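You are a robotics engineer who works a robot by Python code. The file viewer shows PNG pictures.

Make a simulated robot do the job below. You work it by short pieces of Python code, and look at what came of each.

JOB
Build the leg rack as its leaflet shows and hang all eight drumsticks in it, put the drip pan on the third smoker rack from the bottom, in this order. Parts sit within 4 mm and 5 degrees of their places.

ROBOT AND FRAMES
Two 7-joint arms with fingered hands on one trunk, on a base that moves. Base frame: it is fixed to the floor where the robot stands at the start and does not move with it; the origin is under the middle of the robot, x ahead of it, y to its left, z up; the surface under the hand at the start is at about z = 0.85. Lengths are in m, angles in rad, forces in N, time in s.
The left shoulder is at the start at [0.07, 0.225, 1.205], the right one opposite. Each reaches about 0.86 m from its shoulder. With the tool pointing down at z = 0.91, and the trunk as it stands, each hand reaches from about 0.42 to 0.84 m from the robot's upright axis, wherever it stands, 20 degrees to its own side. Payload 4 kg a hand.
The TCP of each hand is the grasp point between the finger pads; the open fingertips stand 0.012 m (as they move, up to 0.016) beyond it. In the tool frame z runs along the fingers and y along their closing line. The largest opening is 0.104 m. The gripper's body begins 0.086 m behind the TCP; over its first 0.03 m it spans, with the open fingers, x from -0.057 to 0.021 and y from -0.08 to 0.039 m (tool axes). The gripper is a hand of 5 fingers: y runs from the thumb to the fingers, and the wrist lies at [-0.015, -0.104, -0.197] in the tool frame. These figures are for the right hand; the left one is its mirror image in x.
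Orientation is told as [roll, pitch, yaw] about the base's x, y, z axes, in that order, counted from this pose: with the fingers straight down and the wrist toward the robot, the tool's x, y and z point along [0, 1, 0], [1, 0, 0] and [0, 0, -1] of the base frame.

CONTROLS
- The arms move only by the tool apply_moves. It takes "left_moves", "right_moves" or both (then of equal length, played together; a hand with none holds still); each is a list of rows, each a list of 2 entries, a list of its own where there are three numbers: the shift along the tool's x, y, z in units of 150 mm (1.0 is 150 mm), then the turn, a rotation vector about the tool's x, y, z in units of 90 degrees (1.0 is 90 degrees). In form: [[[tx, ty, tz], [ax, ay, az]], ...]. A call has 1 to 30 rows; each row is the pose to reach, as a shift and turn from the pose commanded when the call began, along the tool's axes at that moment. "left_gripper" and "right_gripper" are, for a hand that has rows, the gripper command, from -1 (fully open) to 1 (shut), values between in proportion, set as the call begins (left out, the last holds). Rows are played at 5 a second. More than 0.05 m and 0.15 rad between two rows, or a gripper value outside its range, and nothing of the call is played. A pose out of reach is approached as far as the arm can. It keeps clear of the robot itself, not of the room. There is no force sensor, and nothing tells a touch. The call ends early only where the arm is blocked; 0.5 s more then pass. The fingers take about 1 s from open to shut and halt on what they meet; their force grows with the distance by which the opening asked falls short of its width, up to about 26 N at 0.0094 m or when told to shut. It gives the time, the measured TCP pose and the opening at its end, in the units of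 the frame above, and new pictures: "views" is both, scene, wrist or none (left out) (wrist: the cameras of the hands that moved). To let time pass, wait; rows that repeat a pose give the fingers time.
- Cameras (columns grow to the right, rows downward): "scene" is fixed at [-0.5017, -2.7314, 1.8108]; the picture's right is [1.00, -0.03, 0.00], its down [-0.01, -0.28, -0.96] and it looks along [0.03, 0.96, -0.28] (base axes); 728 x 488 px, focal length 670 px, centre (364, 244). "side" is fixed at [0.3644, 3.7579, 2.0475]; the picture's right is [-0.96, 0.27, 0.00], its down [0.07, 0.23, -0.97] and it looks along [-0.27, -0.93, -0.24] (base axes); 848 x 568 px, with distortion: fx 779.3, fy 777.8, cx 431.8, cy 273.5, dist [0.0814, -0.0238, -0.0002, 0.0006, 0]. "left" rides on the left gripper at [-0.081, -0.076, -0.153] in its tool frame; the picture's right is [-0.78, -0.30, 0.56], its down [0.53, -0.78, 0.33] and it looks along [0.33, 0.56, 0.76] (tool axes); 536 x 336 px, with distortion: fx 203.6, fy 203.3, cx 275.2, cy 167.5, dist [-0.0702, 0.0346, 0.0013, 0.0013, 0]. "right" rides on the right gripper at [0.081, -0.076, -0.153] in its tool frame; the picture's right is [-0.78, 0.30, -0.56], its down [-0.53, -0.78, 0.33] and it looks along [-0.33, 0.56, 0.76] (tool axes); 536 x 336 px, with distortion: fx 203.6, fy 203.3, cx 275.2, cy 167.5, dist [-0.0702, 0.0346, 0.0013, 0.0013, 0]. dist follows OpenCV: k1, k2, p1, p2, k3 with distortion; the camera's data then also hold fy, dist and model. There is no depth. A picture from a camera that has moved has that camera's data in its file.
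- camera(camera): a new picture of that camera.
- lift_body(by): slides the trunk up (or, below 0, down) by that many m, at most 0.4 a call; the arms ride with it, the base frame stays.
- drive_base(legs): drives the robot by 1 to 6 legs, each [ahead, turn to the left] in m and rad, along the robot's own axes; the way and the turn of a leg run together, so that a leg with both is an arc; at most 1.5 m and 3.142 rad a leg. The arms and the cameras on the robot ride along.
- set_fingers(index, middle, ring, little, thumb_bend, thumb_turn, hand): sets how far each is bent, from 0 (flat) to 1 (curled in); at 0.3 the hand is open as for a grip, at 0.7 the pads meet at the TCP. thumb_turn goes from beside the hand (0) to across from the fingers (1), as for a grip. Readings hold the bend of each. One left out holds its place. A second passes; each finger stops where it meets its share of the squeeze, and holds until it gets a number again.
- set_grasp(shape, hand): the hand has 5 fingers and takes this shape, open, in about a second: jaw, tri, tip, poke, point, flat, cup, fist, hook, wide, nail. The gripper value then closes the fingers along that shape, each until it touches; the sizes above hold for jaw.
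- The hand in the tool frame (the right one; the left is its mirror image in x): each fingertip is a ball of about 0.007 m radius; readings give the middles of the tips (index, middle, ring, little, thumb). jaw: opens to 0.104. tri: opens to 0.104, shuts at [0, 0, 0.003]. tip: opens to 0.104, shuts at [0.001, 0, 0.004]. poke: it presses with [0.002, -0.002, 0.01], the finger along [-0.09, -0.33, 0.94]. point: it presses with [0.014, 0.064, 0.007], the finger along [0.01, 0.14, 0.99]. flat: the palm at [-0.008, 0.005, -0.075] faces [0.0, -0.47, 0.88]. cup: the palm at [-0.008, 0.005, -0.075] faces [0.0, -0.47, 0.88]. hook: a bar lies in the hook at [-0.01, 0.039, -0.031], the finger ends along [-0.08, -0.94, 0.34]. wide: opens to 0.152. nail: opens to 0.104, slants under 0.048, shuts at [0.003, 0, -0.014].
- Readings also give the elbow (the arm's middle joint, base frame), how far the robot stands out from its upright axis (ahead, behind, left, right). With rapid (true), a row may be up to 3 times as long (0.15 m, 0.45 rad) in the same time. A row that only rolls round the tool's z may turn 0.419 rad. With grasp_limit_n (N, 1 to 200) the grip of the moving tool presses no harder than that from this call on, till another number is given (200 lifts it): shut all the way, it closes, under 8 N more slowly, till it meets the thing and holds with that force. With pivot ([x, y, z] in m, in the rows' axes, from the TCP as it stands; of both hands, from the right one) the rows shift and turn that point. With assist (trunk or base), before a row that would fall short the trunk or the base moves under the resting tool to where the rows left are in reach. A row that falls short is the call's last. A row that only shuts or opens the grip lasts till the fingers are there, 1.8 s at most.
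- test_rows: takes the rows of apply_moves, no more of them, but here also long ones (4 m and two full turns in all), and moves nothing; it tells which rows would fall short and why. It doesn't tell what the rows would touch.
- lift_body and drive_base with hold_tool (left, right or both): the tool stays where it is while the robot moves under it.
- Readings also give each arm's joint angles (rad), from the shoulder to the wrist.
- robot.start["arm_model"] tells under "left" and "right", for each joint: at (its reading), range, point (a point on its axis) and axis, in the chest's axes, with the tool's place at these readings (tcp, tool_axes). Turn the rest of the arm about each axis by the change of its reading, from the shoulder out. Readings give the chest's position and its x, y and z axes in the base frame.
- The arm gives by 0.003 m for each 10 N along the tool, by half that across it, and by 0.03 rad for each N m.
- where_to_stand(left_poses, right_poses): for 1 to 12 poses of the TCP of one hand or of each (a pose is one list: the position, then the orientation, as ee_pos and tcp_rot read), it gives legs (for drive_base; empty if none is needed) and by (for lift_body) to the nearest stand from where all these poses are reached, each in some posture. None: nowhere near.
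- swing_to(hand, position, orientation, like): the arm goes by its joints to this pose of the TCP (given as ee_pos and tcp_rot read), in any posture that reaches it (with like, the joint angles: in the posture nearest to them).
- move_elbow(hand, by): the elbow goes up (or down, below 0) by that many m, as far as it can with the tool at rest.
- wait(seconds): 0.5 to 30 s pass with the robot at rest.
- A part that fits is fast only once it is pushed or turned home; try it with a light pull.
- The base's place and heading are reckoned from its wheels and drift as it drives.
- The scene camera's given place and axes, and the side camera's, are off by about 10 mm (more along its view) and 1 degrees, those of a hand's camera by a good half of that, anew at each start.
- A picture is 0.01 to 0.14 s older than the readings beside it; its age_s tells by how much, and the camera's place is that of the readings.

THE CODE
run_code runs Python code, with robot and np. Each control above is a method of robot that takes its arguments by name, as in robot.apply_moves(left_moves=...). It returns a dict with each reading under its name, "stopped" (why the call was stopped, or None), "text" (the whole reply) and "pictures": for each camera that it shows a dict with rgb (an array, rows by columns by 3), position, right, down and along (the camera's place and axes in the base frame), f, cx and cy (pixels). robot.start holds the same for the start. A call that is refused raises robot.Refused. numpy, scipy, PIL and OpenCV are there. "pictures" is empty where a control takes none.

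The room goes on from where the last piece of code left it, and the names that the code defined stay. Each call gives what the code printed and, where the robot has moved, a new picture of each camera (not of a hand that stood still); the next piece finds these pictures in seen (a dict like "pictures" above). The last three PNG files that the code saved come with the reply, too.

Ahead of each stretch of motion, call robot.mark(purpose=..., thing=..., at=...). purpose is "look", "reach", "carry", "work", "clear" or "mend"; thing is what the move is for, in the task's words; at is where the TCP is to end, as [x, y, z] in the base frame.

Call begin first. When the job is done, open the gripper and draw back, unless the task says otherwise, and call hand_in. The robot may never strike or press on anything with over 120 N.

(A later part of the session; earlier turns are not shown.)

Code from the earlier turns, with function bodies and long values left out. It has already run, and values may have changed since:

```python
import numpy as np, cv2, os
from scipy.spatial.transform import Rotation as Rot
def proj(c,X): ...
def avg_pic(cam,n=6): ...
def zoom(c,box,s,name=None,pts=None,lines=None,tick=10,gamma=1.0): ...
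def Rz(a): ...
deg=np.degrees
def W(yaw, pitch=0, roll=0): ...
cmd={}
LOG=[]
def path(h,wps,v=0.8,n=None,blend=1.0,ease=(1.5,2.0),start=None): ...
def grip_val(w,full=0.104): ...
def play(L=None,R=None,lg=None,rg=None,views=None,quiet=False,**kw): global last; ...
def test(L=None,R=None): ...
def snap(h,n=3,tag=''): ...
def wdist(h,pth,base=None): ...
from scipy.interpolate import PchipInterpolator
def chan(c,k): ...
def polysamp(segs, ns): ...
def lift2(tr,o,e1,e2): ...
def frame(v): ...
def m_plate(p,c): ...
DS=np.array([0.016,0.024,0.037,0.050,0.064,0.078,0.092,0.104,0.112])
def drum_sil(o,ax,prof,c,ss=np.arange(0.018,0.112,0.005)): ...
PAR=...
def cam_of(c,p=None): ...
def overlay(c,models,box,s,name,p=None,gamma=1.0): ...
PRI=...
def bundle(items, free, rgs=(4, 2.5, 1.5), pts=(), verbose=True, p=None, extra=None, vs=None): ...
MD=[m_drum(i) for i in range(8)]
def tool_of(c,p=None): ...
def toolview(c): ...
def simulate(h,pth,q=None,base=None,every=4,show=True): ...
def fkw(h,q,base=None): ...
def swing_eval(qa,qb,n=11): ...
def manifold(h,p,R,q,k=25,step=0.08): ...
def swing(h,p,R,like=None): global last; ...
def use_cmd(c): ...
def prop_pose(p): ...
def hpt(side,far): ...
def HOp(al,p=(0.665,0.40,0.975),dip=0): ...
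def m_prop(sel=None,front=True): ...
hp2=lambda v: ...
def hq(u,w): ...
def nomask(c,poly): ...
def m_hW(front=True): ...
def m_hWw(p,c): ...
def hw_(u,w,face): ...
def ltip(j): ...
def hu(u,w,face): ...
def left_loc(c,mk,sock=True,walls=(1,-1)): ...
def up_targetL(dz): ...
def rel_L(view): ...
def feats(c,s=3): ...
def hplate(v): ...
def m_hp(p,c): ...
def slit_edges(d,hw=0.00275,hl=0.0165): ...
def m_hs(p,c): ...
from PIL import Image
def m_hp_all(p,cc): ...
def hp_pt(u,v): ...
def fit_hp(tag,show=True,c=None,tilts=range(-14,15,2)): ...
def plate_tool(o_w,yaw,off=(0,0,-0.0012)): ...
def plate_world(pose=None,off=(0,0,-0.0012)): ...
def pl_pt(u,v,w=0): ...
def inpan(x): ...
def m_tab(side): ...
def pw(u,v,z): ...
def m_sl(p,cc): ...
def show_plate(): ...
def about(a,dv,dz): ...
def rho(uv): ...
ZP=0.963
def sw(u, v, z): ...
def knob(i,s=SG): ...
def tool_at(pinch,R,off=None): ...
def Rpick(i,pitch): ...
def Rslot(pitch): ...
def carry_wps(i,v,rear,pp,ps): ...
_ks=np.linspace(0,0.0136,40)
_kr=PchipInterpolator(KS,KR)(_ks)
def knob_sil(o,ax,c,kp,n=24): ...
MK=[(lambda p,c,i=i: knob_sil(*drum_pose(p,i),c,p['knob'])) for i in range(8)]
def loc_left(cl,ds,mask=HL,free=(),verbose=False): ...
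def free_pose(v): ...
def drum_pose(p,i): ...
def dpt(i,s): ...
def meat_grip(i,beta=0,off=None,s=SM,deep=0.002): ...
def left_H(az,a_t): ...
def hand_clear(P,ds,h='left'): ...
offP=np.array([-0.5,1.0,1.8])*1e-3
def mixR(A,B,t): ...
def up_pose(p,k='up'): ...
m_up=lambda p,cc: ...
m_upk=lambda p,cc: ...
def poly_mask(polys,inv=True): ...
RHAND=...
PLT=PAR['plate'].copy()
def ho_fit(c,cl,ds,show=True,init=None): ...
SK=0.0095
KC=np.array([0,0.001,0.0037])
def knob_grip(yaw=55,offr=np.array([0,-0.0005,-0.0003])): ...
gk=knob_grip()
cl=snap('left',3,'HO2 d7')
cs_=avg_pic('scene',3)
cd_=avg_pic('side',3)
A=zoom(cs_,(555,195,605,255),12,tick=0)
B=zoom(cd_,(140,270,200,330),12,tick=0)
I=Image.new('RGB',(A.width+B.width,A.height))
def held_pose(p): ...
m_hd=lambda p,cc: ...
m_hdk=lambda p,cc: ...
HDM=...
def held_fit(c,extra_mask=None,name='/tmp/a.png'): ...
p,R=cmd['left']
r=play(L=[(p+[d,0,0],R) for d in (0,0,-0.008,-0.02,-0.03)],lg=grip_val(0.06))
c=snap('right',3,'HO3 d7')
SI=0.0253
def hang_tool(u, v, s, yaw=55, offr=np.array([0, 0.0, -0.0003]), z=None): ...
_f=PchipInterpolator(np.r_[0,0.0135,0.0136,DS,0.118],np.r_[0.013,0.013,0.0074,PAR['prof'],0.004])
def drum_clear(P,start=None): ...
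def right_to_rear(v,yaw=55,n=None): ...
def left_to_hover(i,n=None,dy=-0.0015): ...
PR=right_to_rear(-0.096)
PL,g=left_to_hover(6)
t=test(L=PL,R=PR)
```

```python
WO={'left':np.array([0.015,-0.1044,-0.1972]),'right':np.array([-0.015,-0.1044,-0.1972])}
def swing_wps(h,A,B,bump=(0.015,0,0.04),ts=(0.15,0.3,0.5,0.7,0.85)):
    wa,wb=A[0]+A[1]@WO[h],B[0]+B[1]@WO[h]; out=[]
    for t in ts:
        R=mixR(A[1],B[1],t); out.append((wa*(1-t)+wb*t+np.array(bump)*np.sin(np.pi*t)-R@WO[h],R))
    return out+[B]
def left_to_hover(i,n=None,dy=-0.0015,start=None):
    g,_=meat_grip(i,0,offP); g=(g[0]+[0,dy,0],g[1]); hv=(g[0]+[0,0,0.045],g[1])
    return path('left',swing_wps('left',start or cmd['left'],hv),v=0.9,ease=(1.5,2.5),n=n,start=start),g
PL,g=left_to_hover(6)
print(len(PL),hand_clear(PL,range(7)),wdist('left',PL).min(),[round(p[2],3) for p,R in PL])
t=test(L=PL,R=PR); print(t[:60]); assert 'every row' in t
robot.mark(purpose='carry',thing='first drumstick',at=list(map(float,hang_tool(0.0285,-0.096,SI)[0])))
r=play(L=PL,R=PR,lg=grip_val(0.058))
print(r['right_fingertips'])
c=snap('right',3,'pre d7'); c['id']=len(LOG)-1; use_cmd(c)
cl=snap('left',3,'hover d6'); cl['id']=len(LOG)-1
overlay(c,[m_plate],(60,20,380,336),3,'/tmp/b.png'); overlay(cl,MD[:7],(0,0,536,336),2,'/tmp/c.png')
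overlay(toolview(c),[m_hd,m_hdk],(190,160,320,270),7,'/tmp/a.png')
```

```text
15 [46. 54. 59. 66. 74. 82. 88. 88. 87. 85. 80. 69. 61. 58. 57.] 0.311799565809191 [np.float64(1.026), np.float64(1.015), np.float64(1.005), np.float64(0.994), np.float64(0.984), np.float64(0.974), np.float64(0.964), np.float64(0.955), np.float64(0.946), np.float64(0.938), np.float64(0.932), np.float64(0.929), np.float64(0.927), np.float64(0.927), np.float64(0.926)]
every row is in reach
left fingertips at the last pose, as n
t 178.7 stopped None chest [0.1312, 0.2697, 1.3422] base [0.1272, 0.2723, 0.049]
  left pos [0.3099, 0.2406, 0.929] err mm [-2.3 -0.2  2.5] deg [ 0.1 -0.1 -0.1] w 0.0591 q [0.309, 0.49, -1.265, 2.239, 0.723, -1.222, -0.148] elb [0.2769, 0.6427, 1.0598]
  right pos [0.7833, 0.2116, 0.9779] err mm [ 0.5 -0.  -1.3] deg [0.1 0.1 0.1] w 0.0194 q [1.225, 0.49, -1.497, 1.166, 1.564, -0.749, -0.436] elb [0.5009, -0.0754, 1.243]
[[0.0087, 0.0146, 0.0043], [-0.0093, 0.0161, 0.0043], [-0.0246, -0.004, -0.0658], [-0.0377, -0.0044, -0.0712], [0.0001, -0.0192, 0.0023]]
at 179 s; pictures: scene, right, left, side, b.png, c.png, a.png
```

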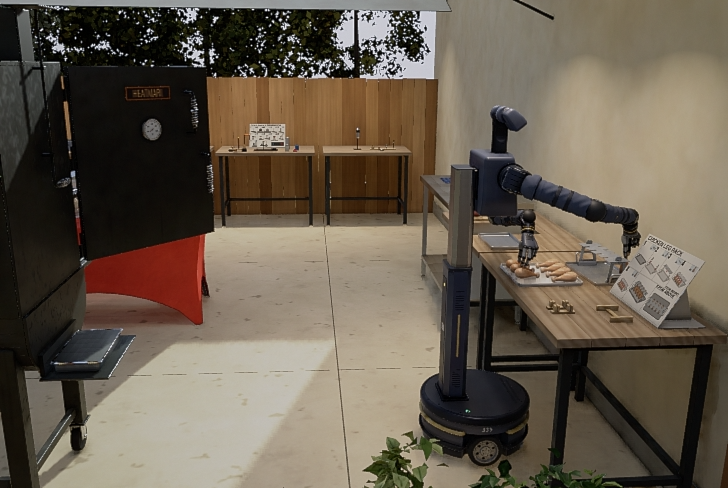

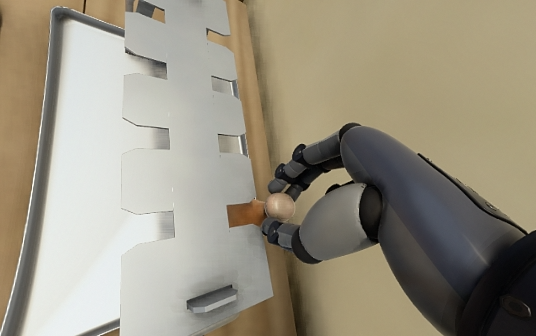

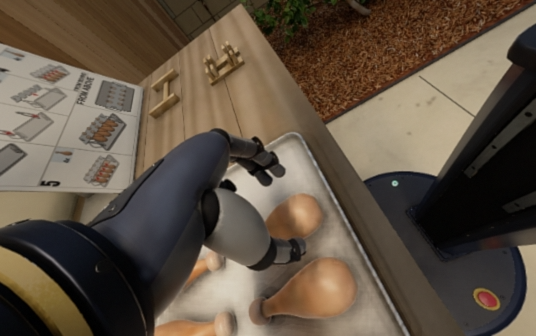

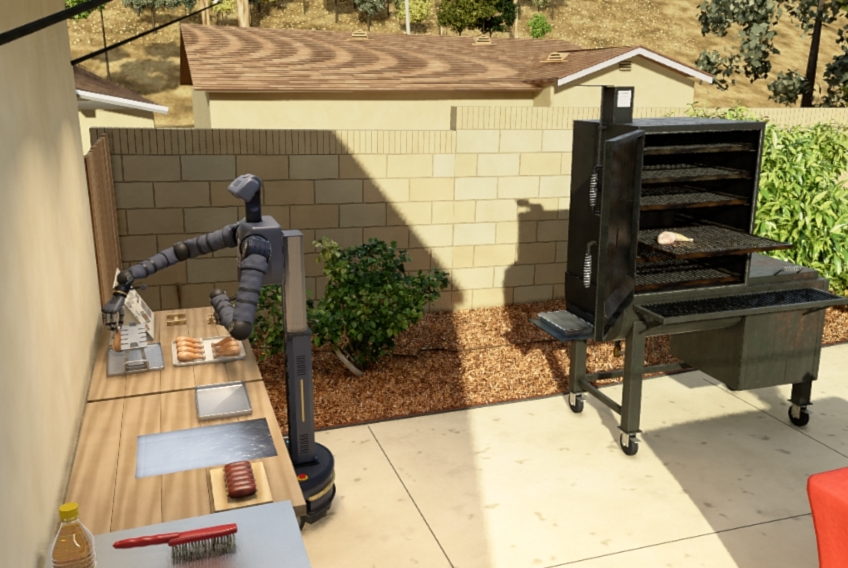

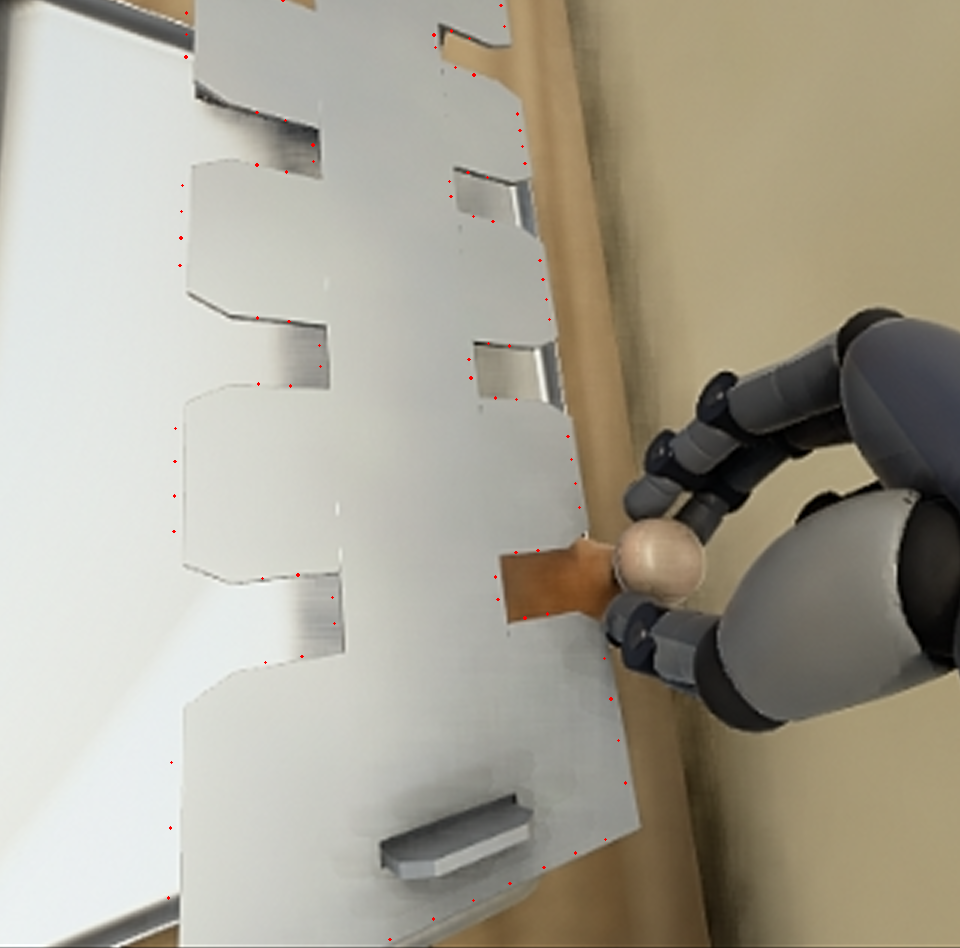

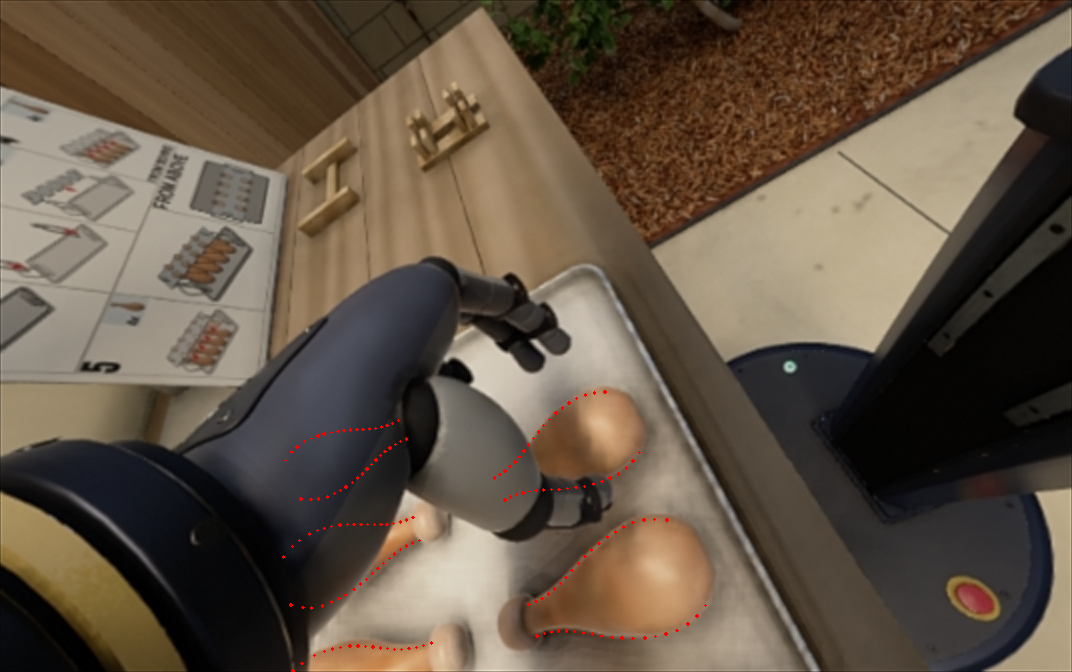

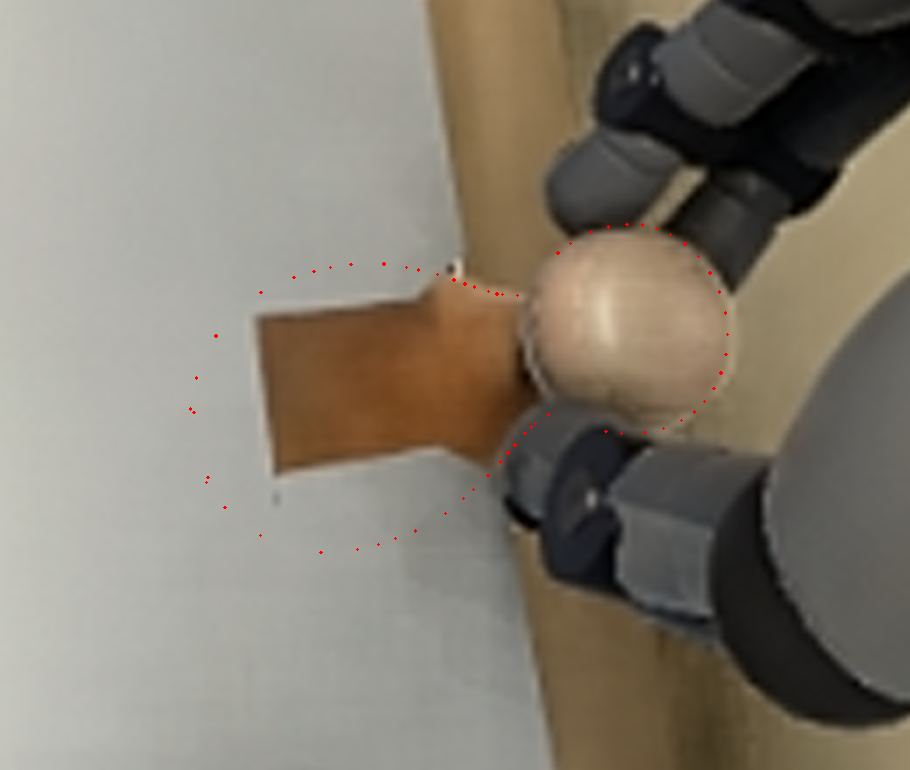

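```python
def plate_segs2(d):
    w,l,pit,sw_,web,sl=d; S=[];N=[]
    ys=np.array([-1.5,-.5,.5,1.5])*pit
    for sg in (1,-1):
        e=[-l]+[v for y in ys for v in (y-sw_-0.006,y+sw_+0.006)]+[l]
        for a,b in zip(e[::2],e[1::2]): S.append(((sg*w,sg*a),(sg*w,sg*b)));N.append(7)
        for y in ys:
            S+=[((sg*(w-0.011),sg*(y-sw_)),(sg*(web+0.001),sg*(y-sw_))),((sg*web,sg*(y-sw_+0.001)),(sg*web,sg*(y+sw_-0.001))),((sg*(web+0.001),sg*(y+sw_)),(sg*(w-0.011),sg*(y+sw_)))];N+=[4,4,4]
        S.append(((sg*w,sg*l),(-sg*w,sg*l)));N.append(14)
    return polysamp(S,N)
def m_pl2(cc0):
    o,R=frame(PAR['plate']); A,B,T=lift2(plate_segs2(PAR['pld']),o,R[:,0],R[:,1]); n=(B-A)/np.linalg.norm(B-A,axis=1)[:,None]; v=cc0['position']-A
    sel=((n*v).sum(1)/v[:,2])<0.12
    def f(p,cc):
        o,R=frame(p['plate']); return [x[sel] for x in lift2(plate_segs2(p['pld']),o,R[:,0],R[:,1])]
    return f
PAR['plate'][4:]=0; PLT=PAR['plate'].copy()
RM_S=poly_mask([RHAND,[(258,185),(300,185),(300,232),(258,232)]])
KNOBS=[]
def slot_fit(c,show=True,mask=None):
    vr='v%d'%c['id']; m=m_pl2(cam_of(c)); mk=(RM_S if mask is None else mask).copy()
    for X in KNOBS:
        u,v=proj(cam_of(c),X); rr=0.017*203/np.linalg.norm(X-c['position'])*1.25
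        mk&=(np.hypot(*(np.mgrid[:336,:536][::-1]-np.array([u,v])[:,None,None]))>rr)
    bundle([(c,m,'b','any',4,0.6,mk)],[vr],rgs=(5,3,1.5),verbose=show,vs=np.array([.003]*3+[.004]*3))
    pt,Rt=tool_of(c); o,a=held_pose(PAR); X=(pt+Rt@o-sw(0,0,0))@Rz(PLT[3]); aw=(Rt@a)@Rz(PLT[3]); s=(X[2]-ZP)/-aw[2]
    print('fit-cmd',((pt-c['cmd'][0])*1000).round(1),'neck at u,v',((X+s*aw)[:2]*1000).round(1),'plate top at s',round(s*1000,1),'lean',deg(aw[:2]).round(1))
    if show: overlay(c,[m],(60,20,380,336),3,'/tmp/b.png')
    return (X+s*aw)[:2],s
uv,s=slot_fit(c)
offl=loc_left(cl,[6,5,2,1]); overlay(cl,[MD[6],MD[5],MK[5]],(200,160,400,336),5,'/tmp/c.png')
```

```text
{94: (111, 0.15)} []
v94 [-0.0017  0.0001  0.0001 -0.001   0.0004 -0.0014] sd [0.5 0.3 0.2 1.5 2.7 1.1]
fit-cmd [-1.4  0.6 -2.3] neck at u,v [ 62.6 -95.2] plate top at s 23.3 lean [-0.   0.1]
fit-cmd [-2.2  1.5  2. ] [ 0.13  0.1  -0.15]
at 179 s; pictures: b.png, c.png
```

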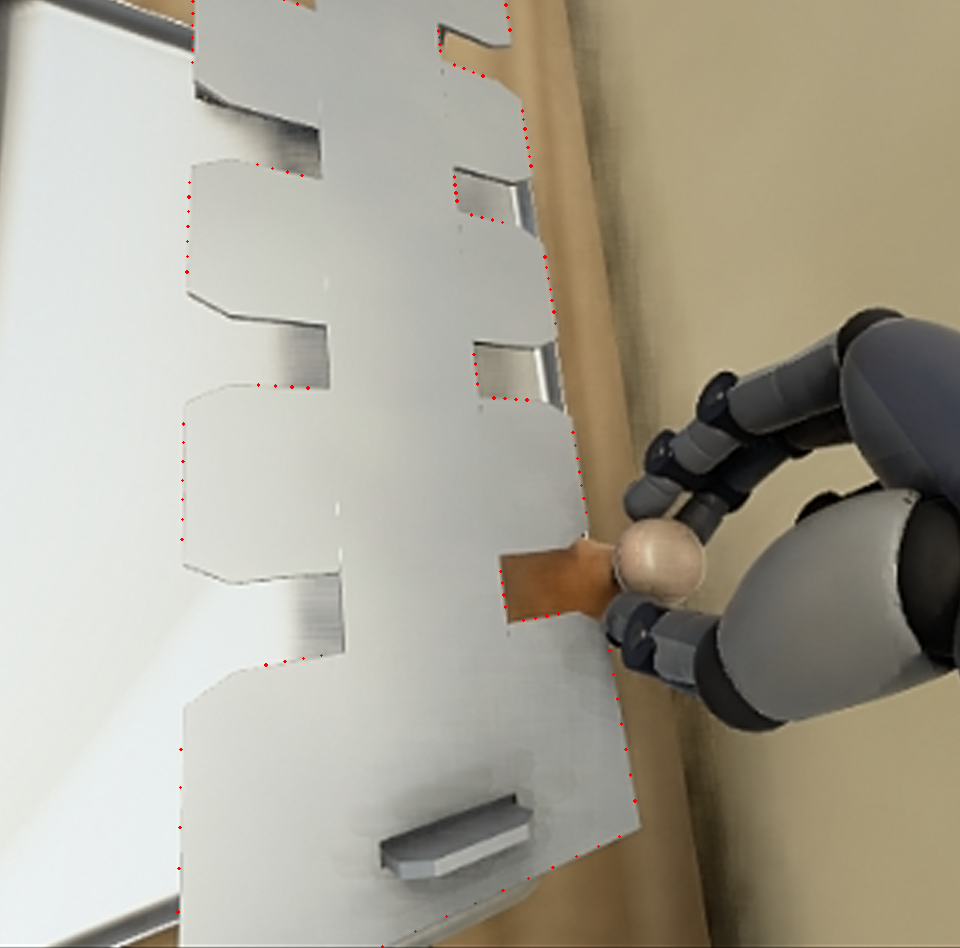

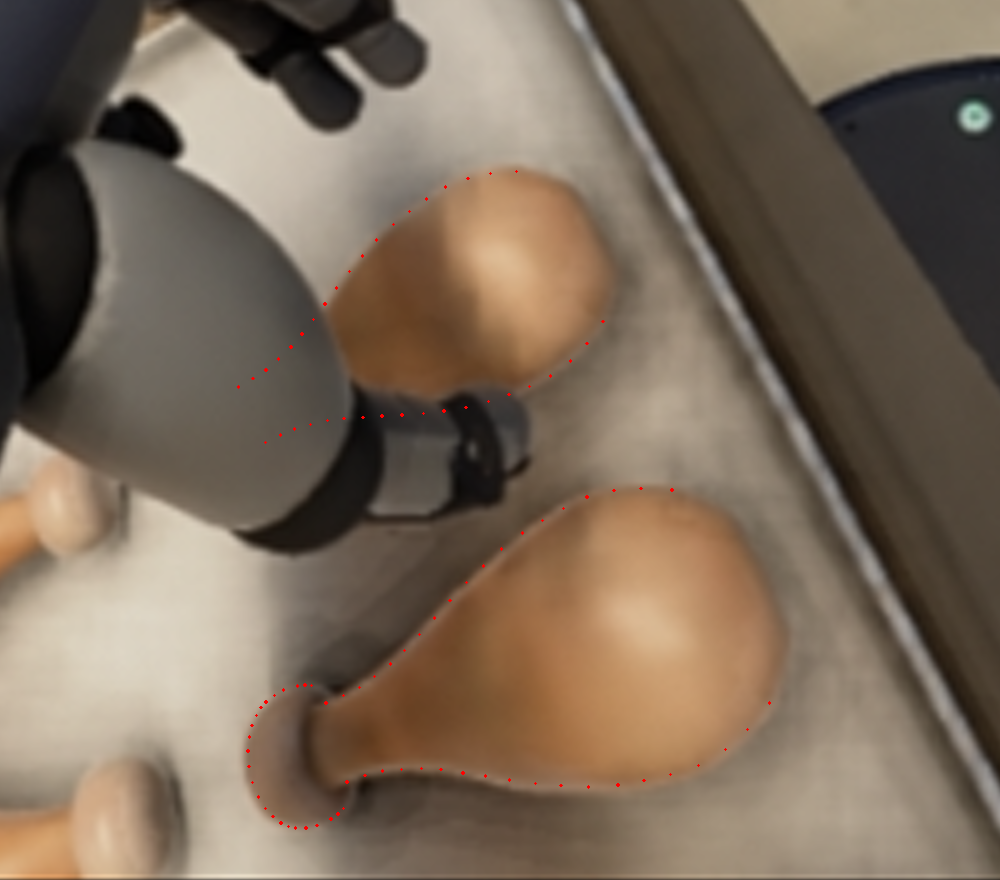

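```python
US=0.029
def insert_rows(uv,s,u,v,s_in=0.025,s_out=0.0228):
    p,R=cmd['right']; Q=Rz(PLT[3]); P=[]
    for f,sv in ((0.15,s_in),(0.45,s_in),(0.75,s_in),(0.93,s_in),(1.0,s_out)):
        P.append((p+Q@[(u-uv[0])*f,(v-uv[1])*min(1,f*6),0]+[0,0,sv-s],R))
    return P
PR=insert_rows(uv,s,US,-0.096)
offP=offl*[1,0.7,1]
g,_=meat_grip(6,0,offP); g=(g[0]+[0,-0.001,0],g[1])
PL=path('left',[g],n=5,ease=(1.5,3))
r=play(L=PL,R=PR)
c=snap('right',3,'in d7'); c['id']=len(LOG)-1; use_cmd(c)
uv,s=slot_fit(c)
overlay(toolview(c),[m_hdk],(190,160,320,270),7,'/tmp/a.png'); print(r['left_fingertips'],r['right_fingertips'])
```

```text
t 180.2 stopped None chest [0.1312, 0.27, 1.3424] base [0.1272, 0.2723, 0.049]
  left pos [0.3129, 0.2419, 0.8843] err mm [-1.   0.6  3. ] deg [ 0.1 -0.1 -0.1] w 0.0591 q [0.278, 0.503, -1.288, 2.119, 0.717, -1.105, -0.232] elb [0.2685, 0.6444, 1.0569]
  right pos [0.751, 0.2073, 0.979] err mm [ 1.7 -0.7  0.2] deg [0.1 0.1 0.1] w 0.0194 q [1.241, 0.583, -1.557, 1.356, 1.482, -0.709, -0.284] elb [0.4894, -0.1, 1.2487]
{96: (75, 0.1)} []
v96 [-0.0006 -0.0002 -0.0004  0.0005  0.0011 -0.0001] sd [0.6 0.4 0.3 1.8 2.9 1.8]
fit-cmd [-0.9  0.4 -1.3] neck at u,v [ 29.5 -96.3] plate top at s 23.8 lean [-0.1 -0. ]
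[[-0.0094, 0.0357, 0.0038], [0.0092, 0.0358, 0.0037], [0.0253, -0.0072, -0.0549], [0.0362, -0.007, -0.0622], [0.0, -0.0369, 0.0023]] [[0.0087, 0.0146, 0.0043], [-0.0093, 0.0161, 0.0043], [-0.0246, -0.004, -0.0658], [-0.0377, -0.0044, -0.0712], [0.0001, -0.0192, 0.0023]]
at 180 s; pictures: scene, right, left, side, b.png, a.png
```

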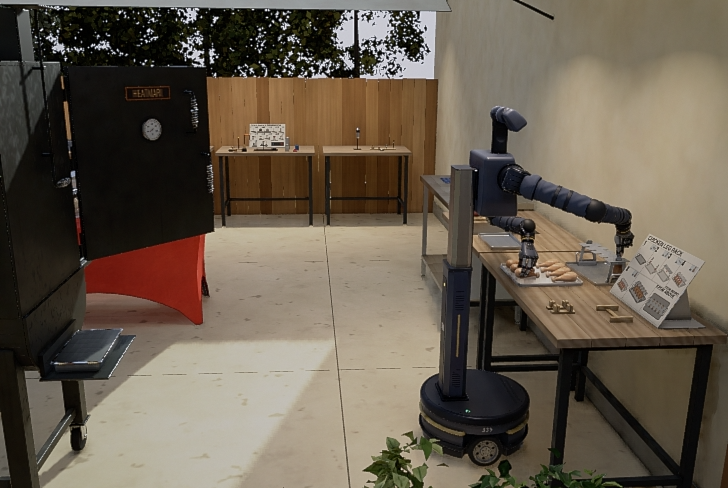

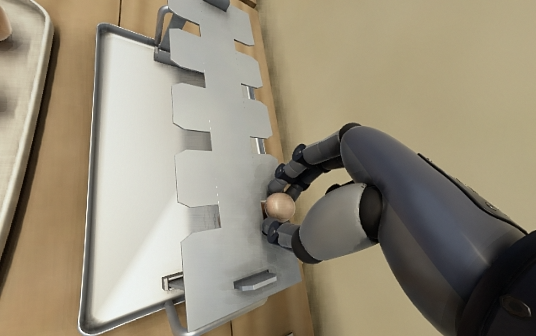

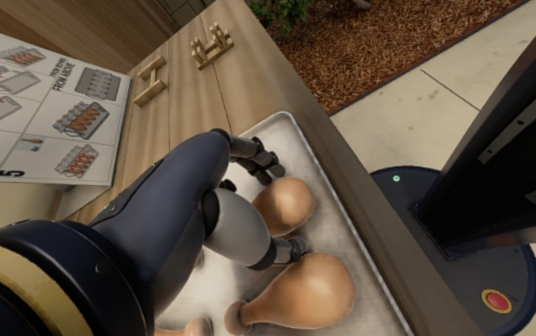

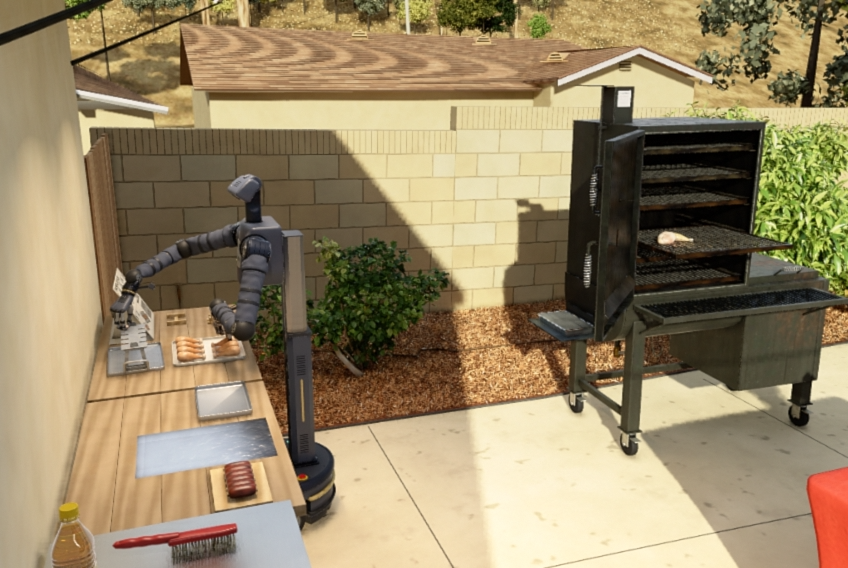

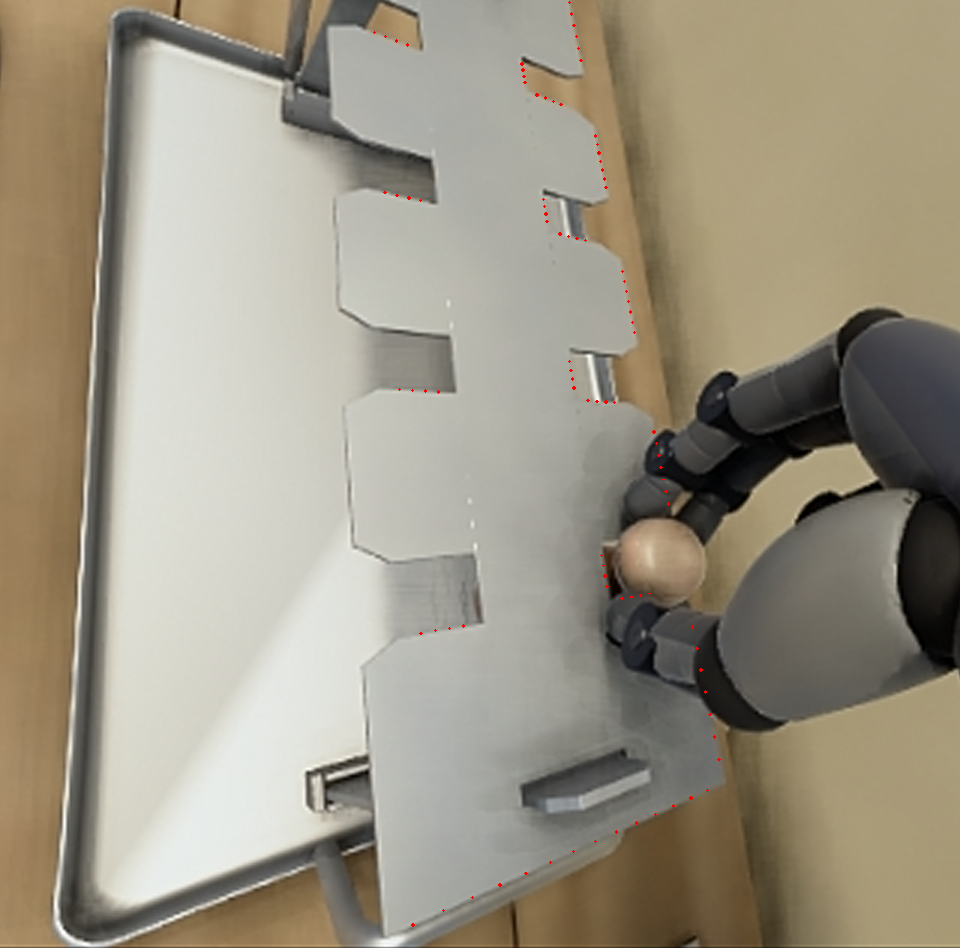

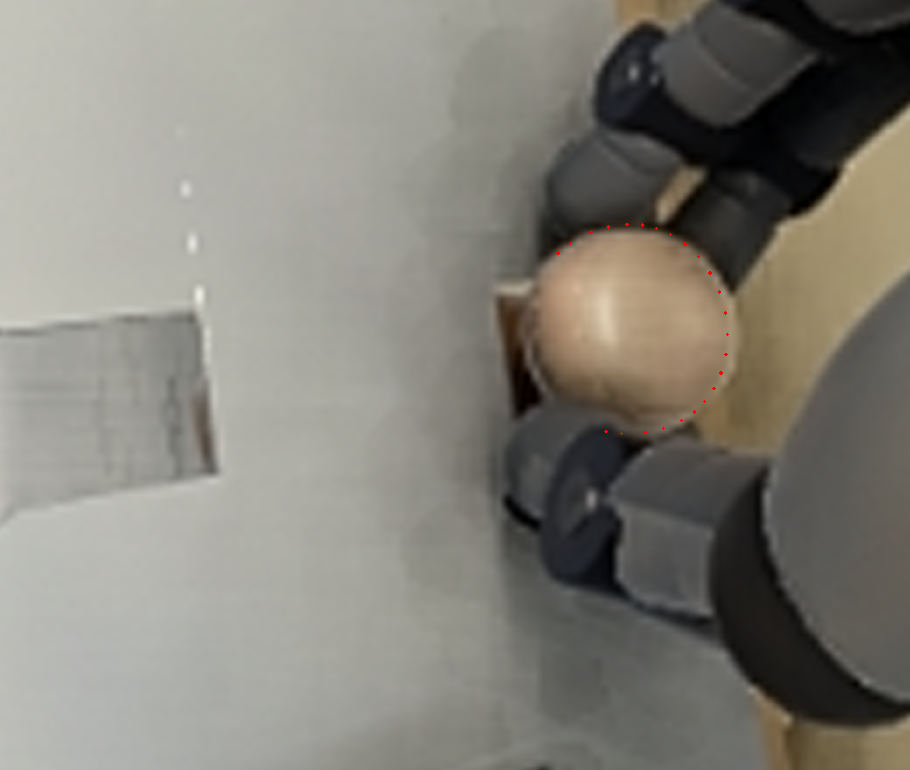

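```python
p,R=cmd['right']
robot.mark(purpose='clear',thing='first drumstick',at=list(map(float,p+[0,0,0.03])))
r=play(L=[cmd['left']]*3,R=[(p+[-0.0003,0,-0.0012],R)]*3,lg=1.0,rg=grip_val(0.036))
print(r['left_fingertips'],r['right_fingertips'])
c=snap('right',3,'rel d7'); c['id']=len(LOG)-1; use_cmd(c); slot_fit(c,show=False)
cl=snap('left',3,'grip d6'); cl['id']=len(LOG)-1
def m_hung(k): return lambda p,cc: knob_sil(sw(p[k][0],p[k][1],ZP+0.0136+p[k][2]),np.array([0,0,-1.]),cc,p['knob'])
def hung_fit(c,k,u,v,mask=HDM,name='/tmp/a.png'):
    PAR[k]=np.array([u,v,0.0]); PRI[k]=(PAR[k].copy(),np.array([0.01,0.01,0.0001]))
    bundle([(c,m_hung(k),'rb','in',2,0.8,mask)],[k],rgs=(6,3,1.5),verbose=False); print(k,(PAR[k]*1000).round(1))
    uu,vv=proj(cam_of(c),sw(u,v,ZP+0.007))
    if name: overlay(c,[m_hung(k),m_plate],(uu-60,vv-50,uu+60,vv+50),7,name)
hung_fit(c,'k0',US,-0.096)
```

```text
t 181.3 stopped None chest [0.1309, 0.27, 1.3424] base [0.1272, 0.2723, 0.049]
  left pos [0.3128, 0.2416, 0.8846] err mm [-1.1  0.3  3.3] deg [ 0.1 -0.2  0. ] w 0.0413 q [0.278, 0.501, -1.288, 2.119, 0.716, -1.105, -0.232] elb [0.2685, 0.6444, 1.0569]
  right pos [0.7491, 0.207, 0.9774] err mm [ 0.1 -1.  -0.2] deg [0.1 0.1 0.1] w 0.034 q [1.237, 0.585, -1.557, 1.358, 1.482, -0.709, -0.286] elb [0.4912, -0.1031, 1.2476]
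[[-0.0092, 0.0249, 0.0047], [0.008, 0.0268, 0.0043], [0.0253, -0.0072, -0.0549], [0.0362, -0.007, -0.0622], [0.0, -0.0328, 0.0026]] [[0.0093, 0.0238, 0.0039], [-0.0092, 0.026, 0.0043], [-0.0243, -0.0064, -0.0599], [-0.036, -0.0077, -0.065], [0.0006, -0.0261, 0.0023]]
fit-cmd [-1.3 -0.7 -1. ] neck at u,v [ 28.7 -97.3] plate top at s 22.9 lean [-0.1  0.1]
k0 [ 36.1 -96.7   0. ]
at 181 s; pictures: scene, right, left, side, a.png
```

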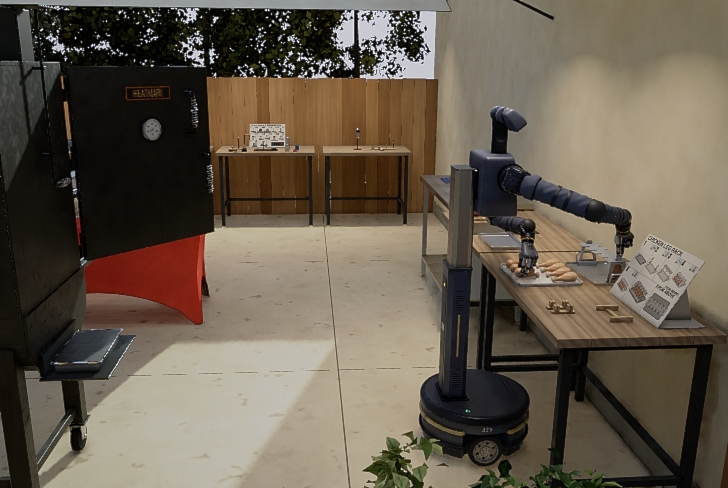

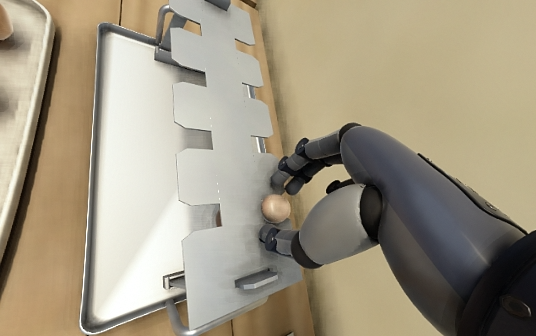

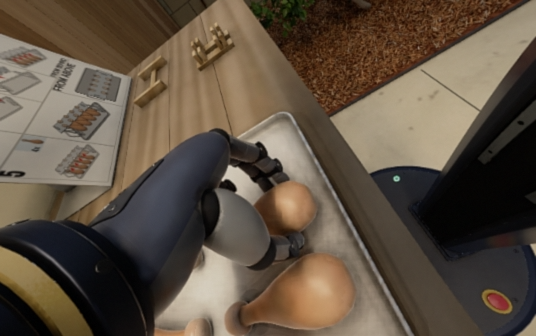

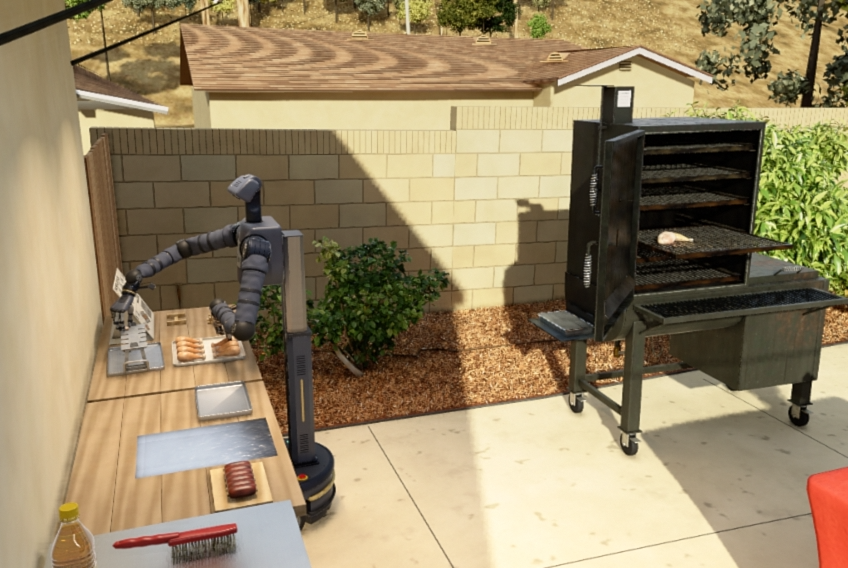

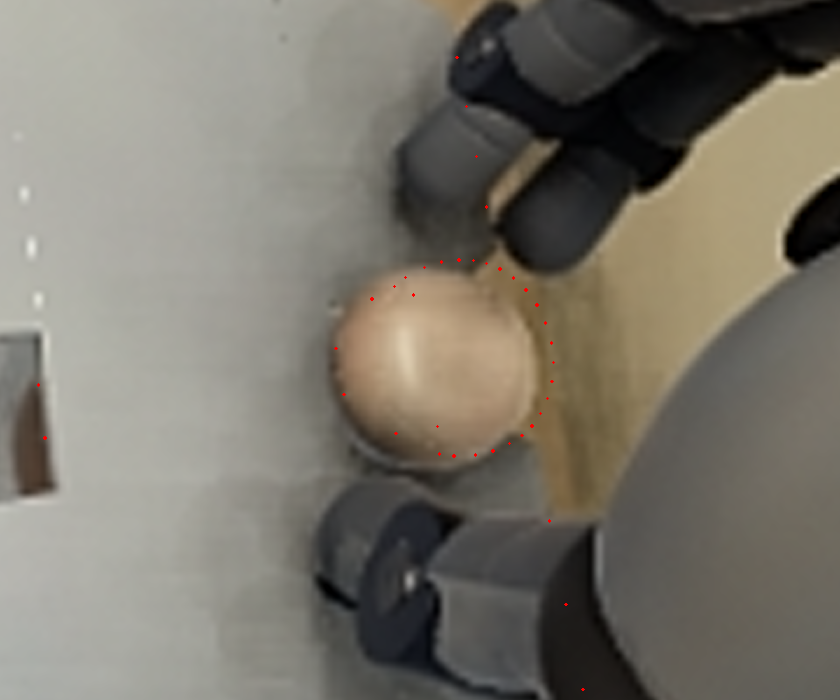

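```python
_chan0=chan
def chan(c,k):
    if k=='kn':
        if 'ch_kn' not in c:
            I=c['rgb'].astype(np.float32); s=I.sum(2)+30
            c['ch_kn']=900*(I[...,0]-I[...,1])/s-1.6*np.maximum(0,900*(I[...,1]-I[...,2])/s-900*(I[...,0]-I[...,1])/s*0.8)
        return c['ch_kn']
    return _chan0(c,k)
cp=[x for x in LOG if x['tag']=='in d7'][0]
I=Image.new('RGB',(1440,1000))
for j,x in enumerate((cp,c)):
    I.paste(zoom(x,(250,183,310,233),10,tick=0),(720*j,0))
    g_=np.clip(chan(x,'kn')*2+80,0,255).astype(np.uint8); I.paste(zoom(np.dstack([g_]*3),(250,183,310,233),10,tick=0),(720*j,500))
I.save('/tmp/b.png')
def hung_fit(c,k,u,v,mask=None,name='/tmp/a.png',sz=0.0001):
    PAR[k]=np.array([u,v,0.0]); PRI[k]=(PAR[k].copy(),np.array([0.01,0.01,sz]))
    bundle([(c,m_hung(k),'kn','in',2,0.8,mask)],[k],rgs=(5,3,1.5),verbose=False); print(k,(PAR[k]*1000).round(1))
    uu,vv=proj(cam_of(c),sw(u,v,ZP+0.007))
    if name: overlay(c,[m_hung(k),m_plate],(uu-40,vv-35,uu+40,vv+35),9,name)
hung_fit(c,'k0',0.032,-0.096)
hung_fit(cp,'kx',0.038,-0.096,name=None)
```

```text
k0 [ 31.5 -96.9   0. ]
kx [ 40.7 -94.5   0. ]
at 181 s; pictures: b.png, a.png
```

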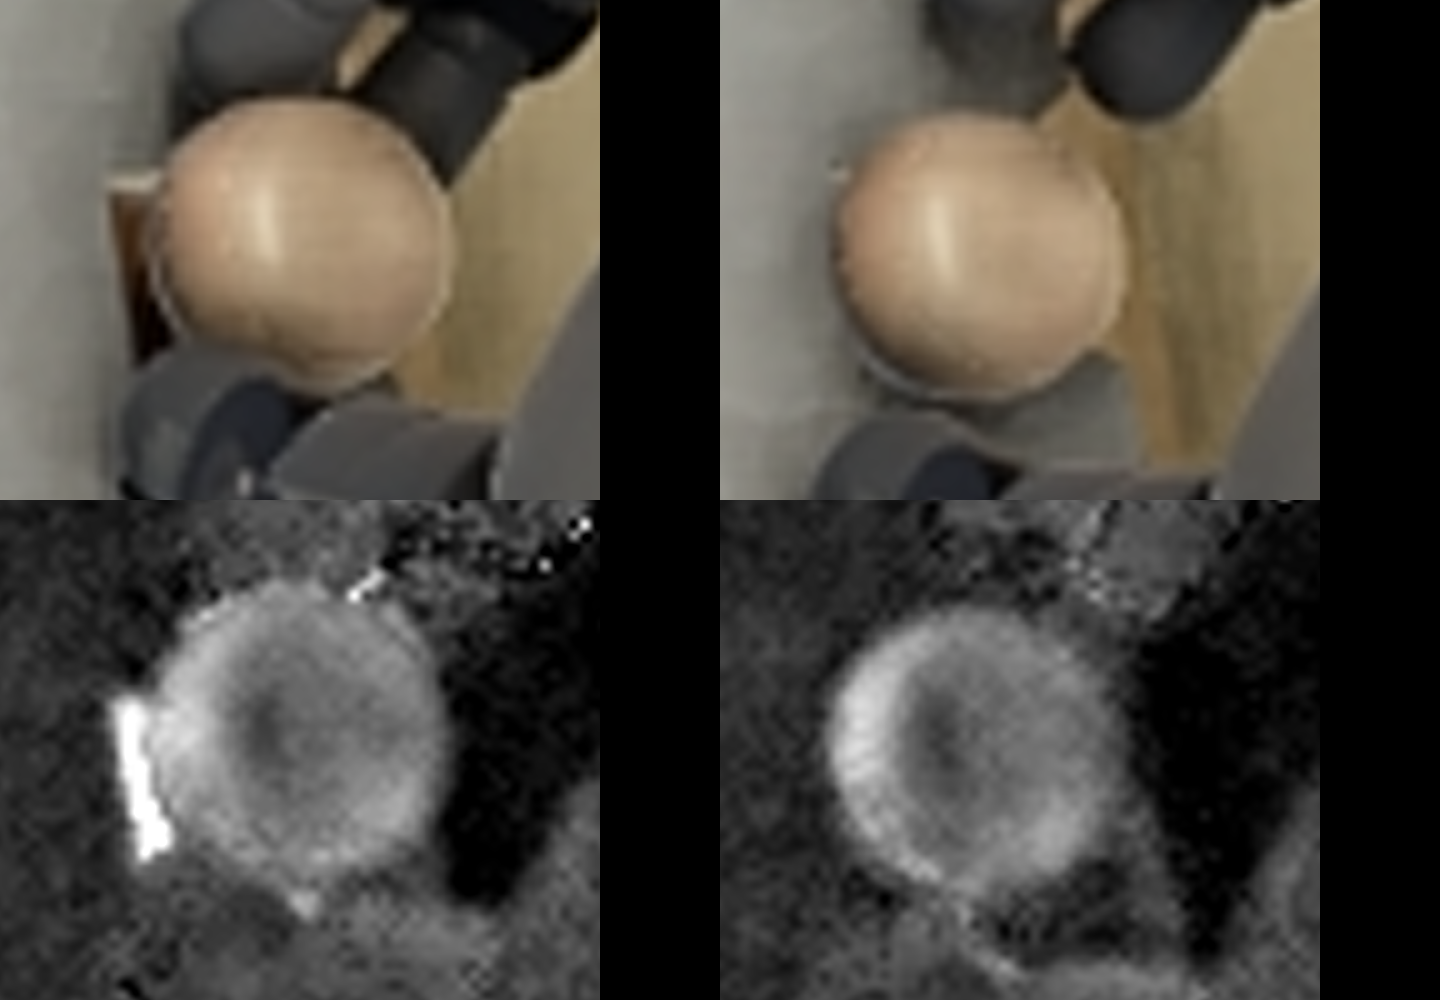

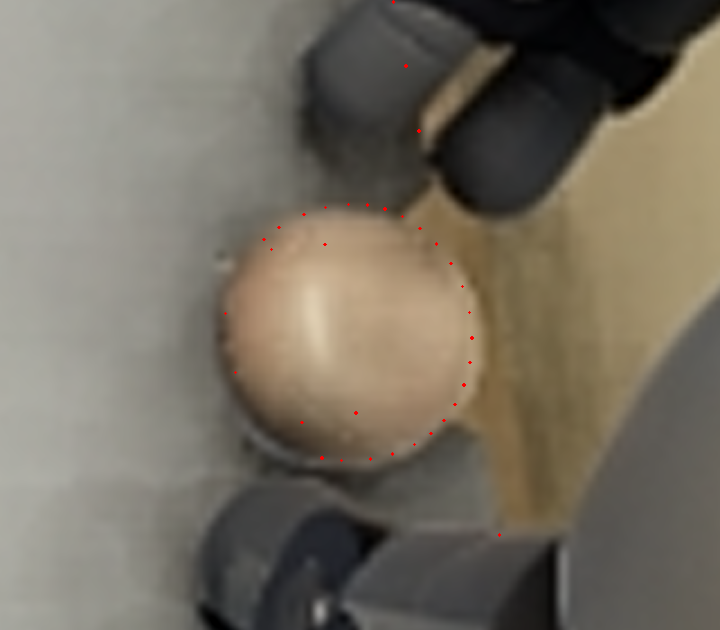

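```python
def knob_full(o,ax,c,kp,n=32):
    v=c['position']-(o+0.007*ax); v/=np.linalg.norm(v); e1=ax-(ax@v)*v; e1/=np.linalg.norm(e1); e2=np.cross(v,e1)
    th=np.arange(n)*2*np.pi/n; N=np.cos(th)[:,None]*e1+np.sin(th)[:,None]*e2; N=N+0.013/np.linalg.norm(c['position']-o)*v
    na=N@ax; npp=N-na[:,None]*ax; nr=np.linalg.norm(npp,axis=1); ks=(_ks-0.0136)*kp[2]+0.0136+kp[1]; kr=_kr*kp[0]
    sc=na[:,None]*ks+nr[:,None]*kr; w=np.exp((sc-sc.max(1,keepdims=True))/2e-5); w/=w.sum(1,keepdims=True)
    X=o+(w@ks)[:,None]*ax+(w@kr)[:,None]*npp/nr[:,None]
    return X,X+0.001*N,X+0.001*np.cross(N,v)
PAR['kf']=np.array([1.0,0,1.0]); PRI['kf']=(np.array([1.0,0,1.0]),np.array([0.1,0.00001,0.2]))
def m_hung(k): return lambda p,cc: knob_full(sw(p[k][0],p[k][1],ZP+0.0136+p[k][2]),np.array([0,0,-1.]),cc,p['kf'])
PAR['k0']=np.array([0.0315,-0.0969,0]); PRI['k0']=(PAR['k0'].copy(),np.array([0.01,0.01,0.00001]))
bundle([(c,m_hung('k0'),'kn','in',2,0.8,None)],['k0','kf'],rgs=(3,1.5))
bundle([(c,m_hung('k0'),'g','any',4,0.8,None)],['k0','kf'],rgs=(1.5,1.5))
uu,vv=proj(cam_of(c),sw(US,-0.096,ZP+0.007)); overlay(c,[m_hung('k0'),m_pl2(cam_of(c))],(uu-40,vv-35,uu+40,vv+35),12,'/tmp/a.png')
print((cam_of(c)['position']-sw(0,0,0))@Rz(PLT[3]))
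cs_=avg_pic('scene',3); cd_=avg_pic('side',3)
A=zoom(cs_,(595,235,645,290),12,tick=0); B=zoom(cd_,(100,305,160,360),12,tick=0)
I=Image.new('RGB',(A.width+B.width,A.height)); I.paste(A,(0,0)); I.paste(B,(A.width,0)); I.save('/tmp/c.png')
```

```text
{97: (32, 0.33)} []
k0 [ 0.0303 -0.097  -0.    ] sd [0.5 0.2 0. ]
kf [0.964  0.     1.1657] sd [20.1  0.  90.8]
{97: (29, 0.29)} []
k0 [ 0.0312 -0.0977 -0.    ] sd [0.5 0.2 0. ]
kf [0.9611 0.     1.1451] sd [20.8  0.  91.8]
[-0.0831 -0.1089  1.1184]
at 181 s; pictures: a.png, c.png
```

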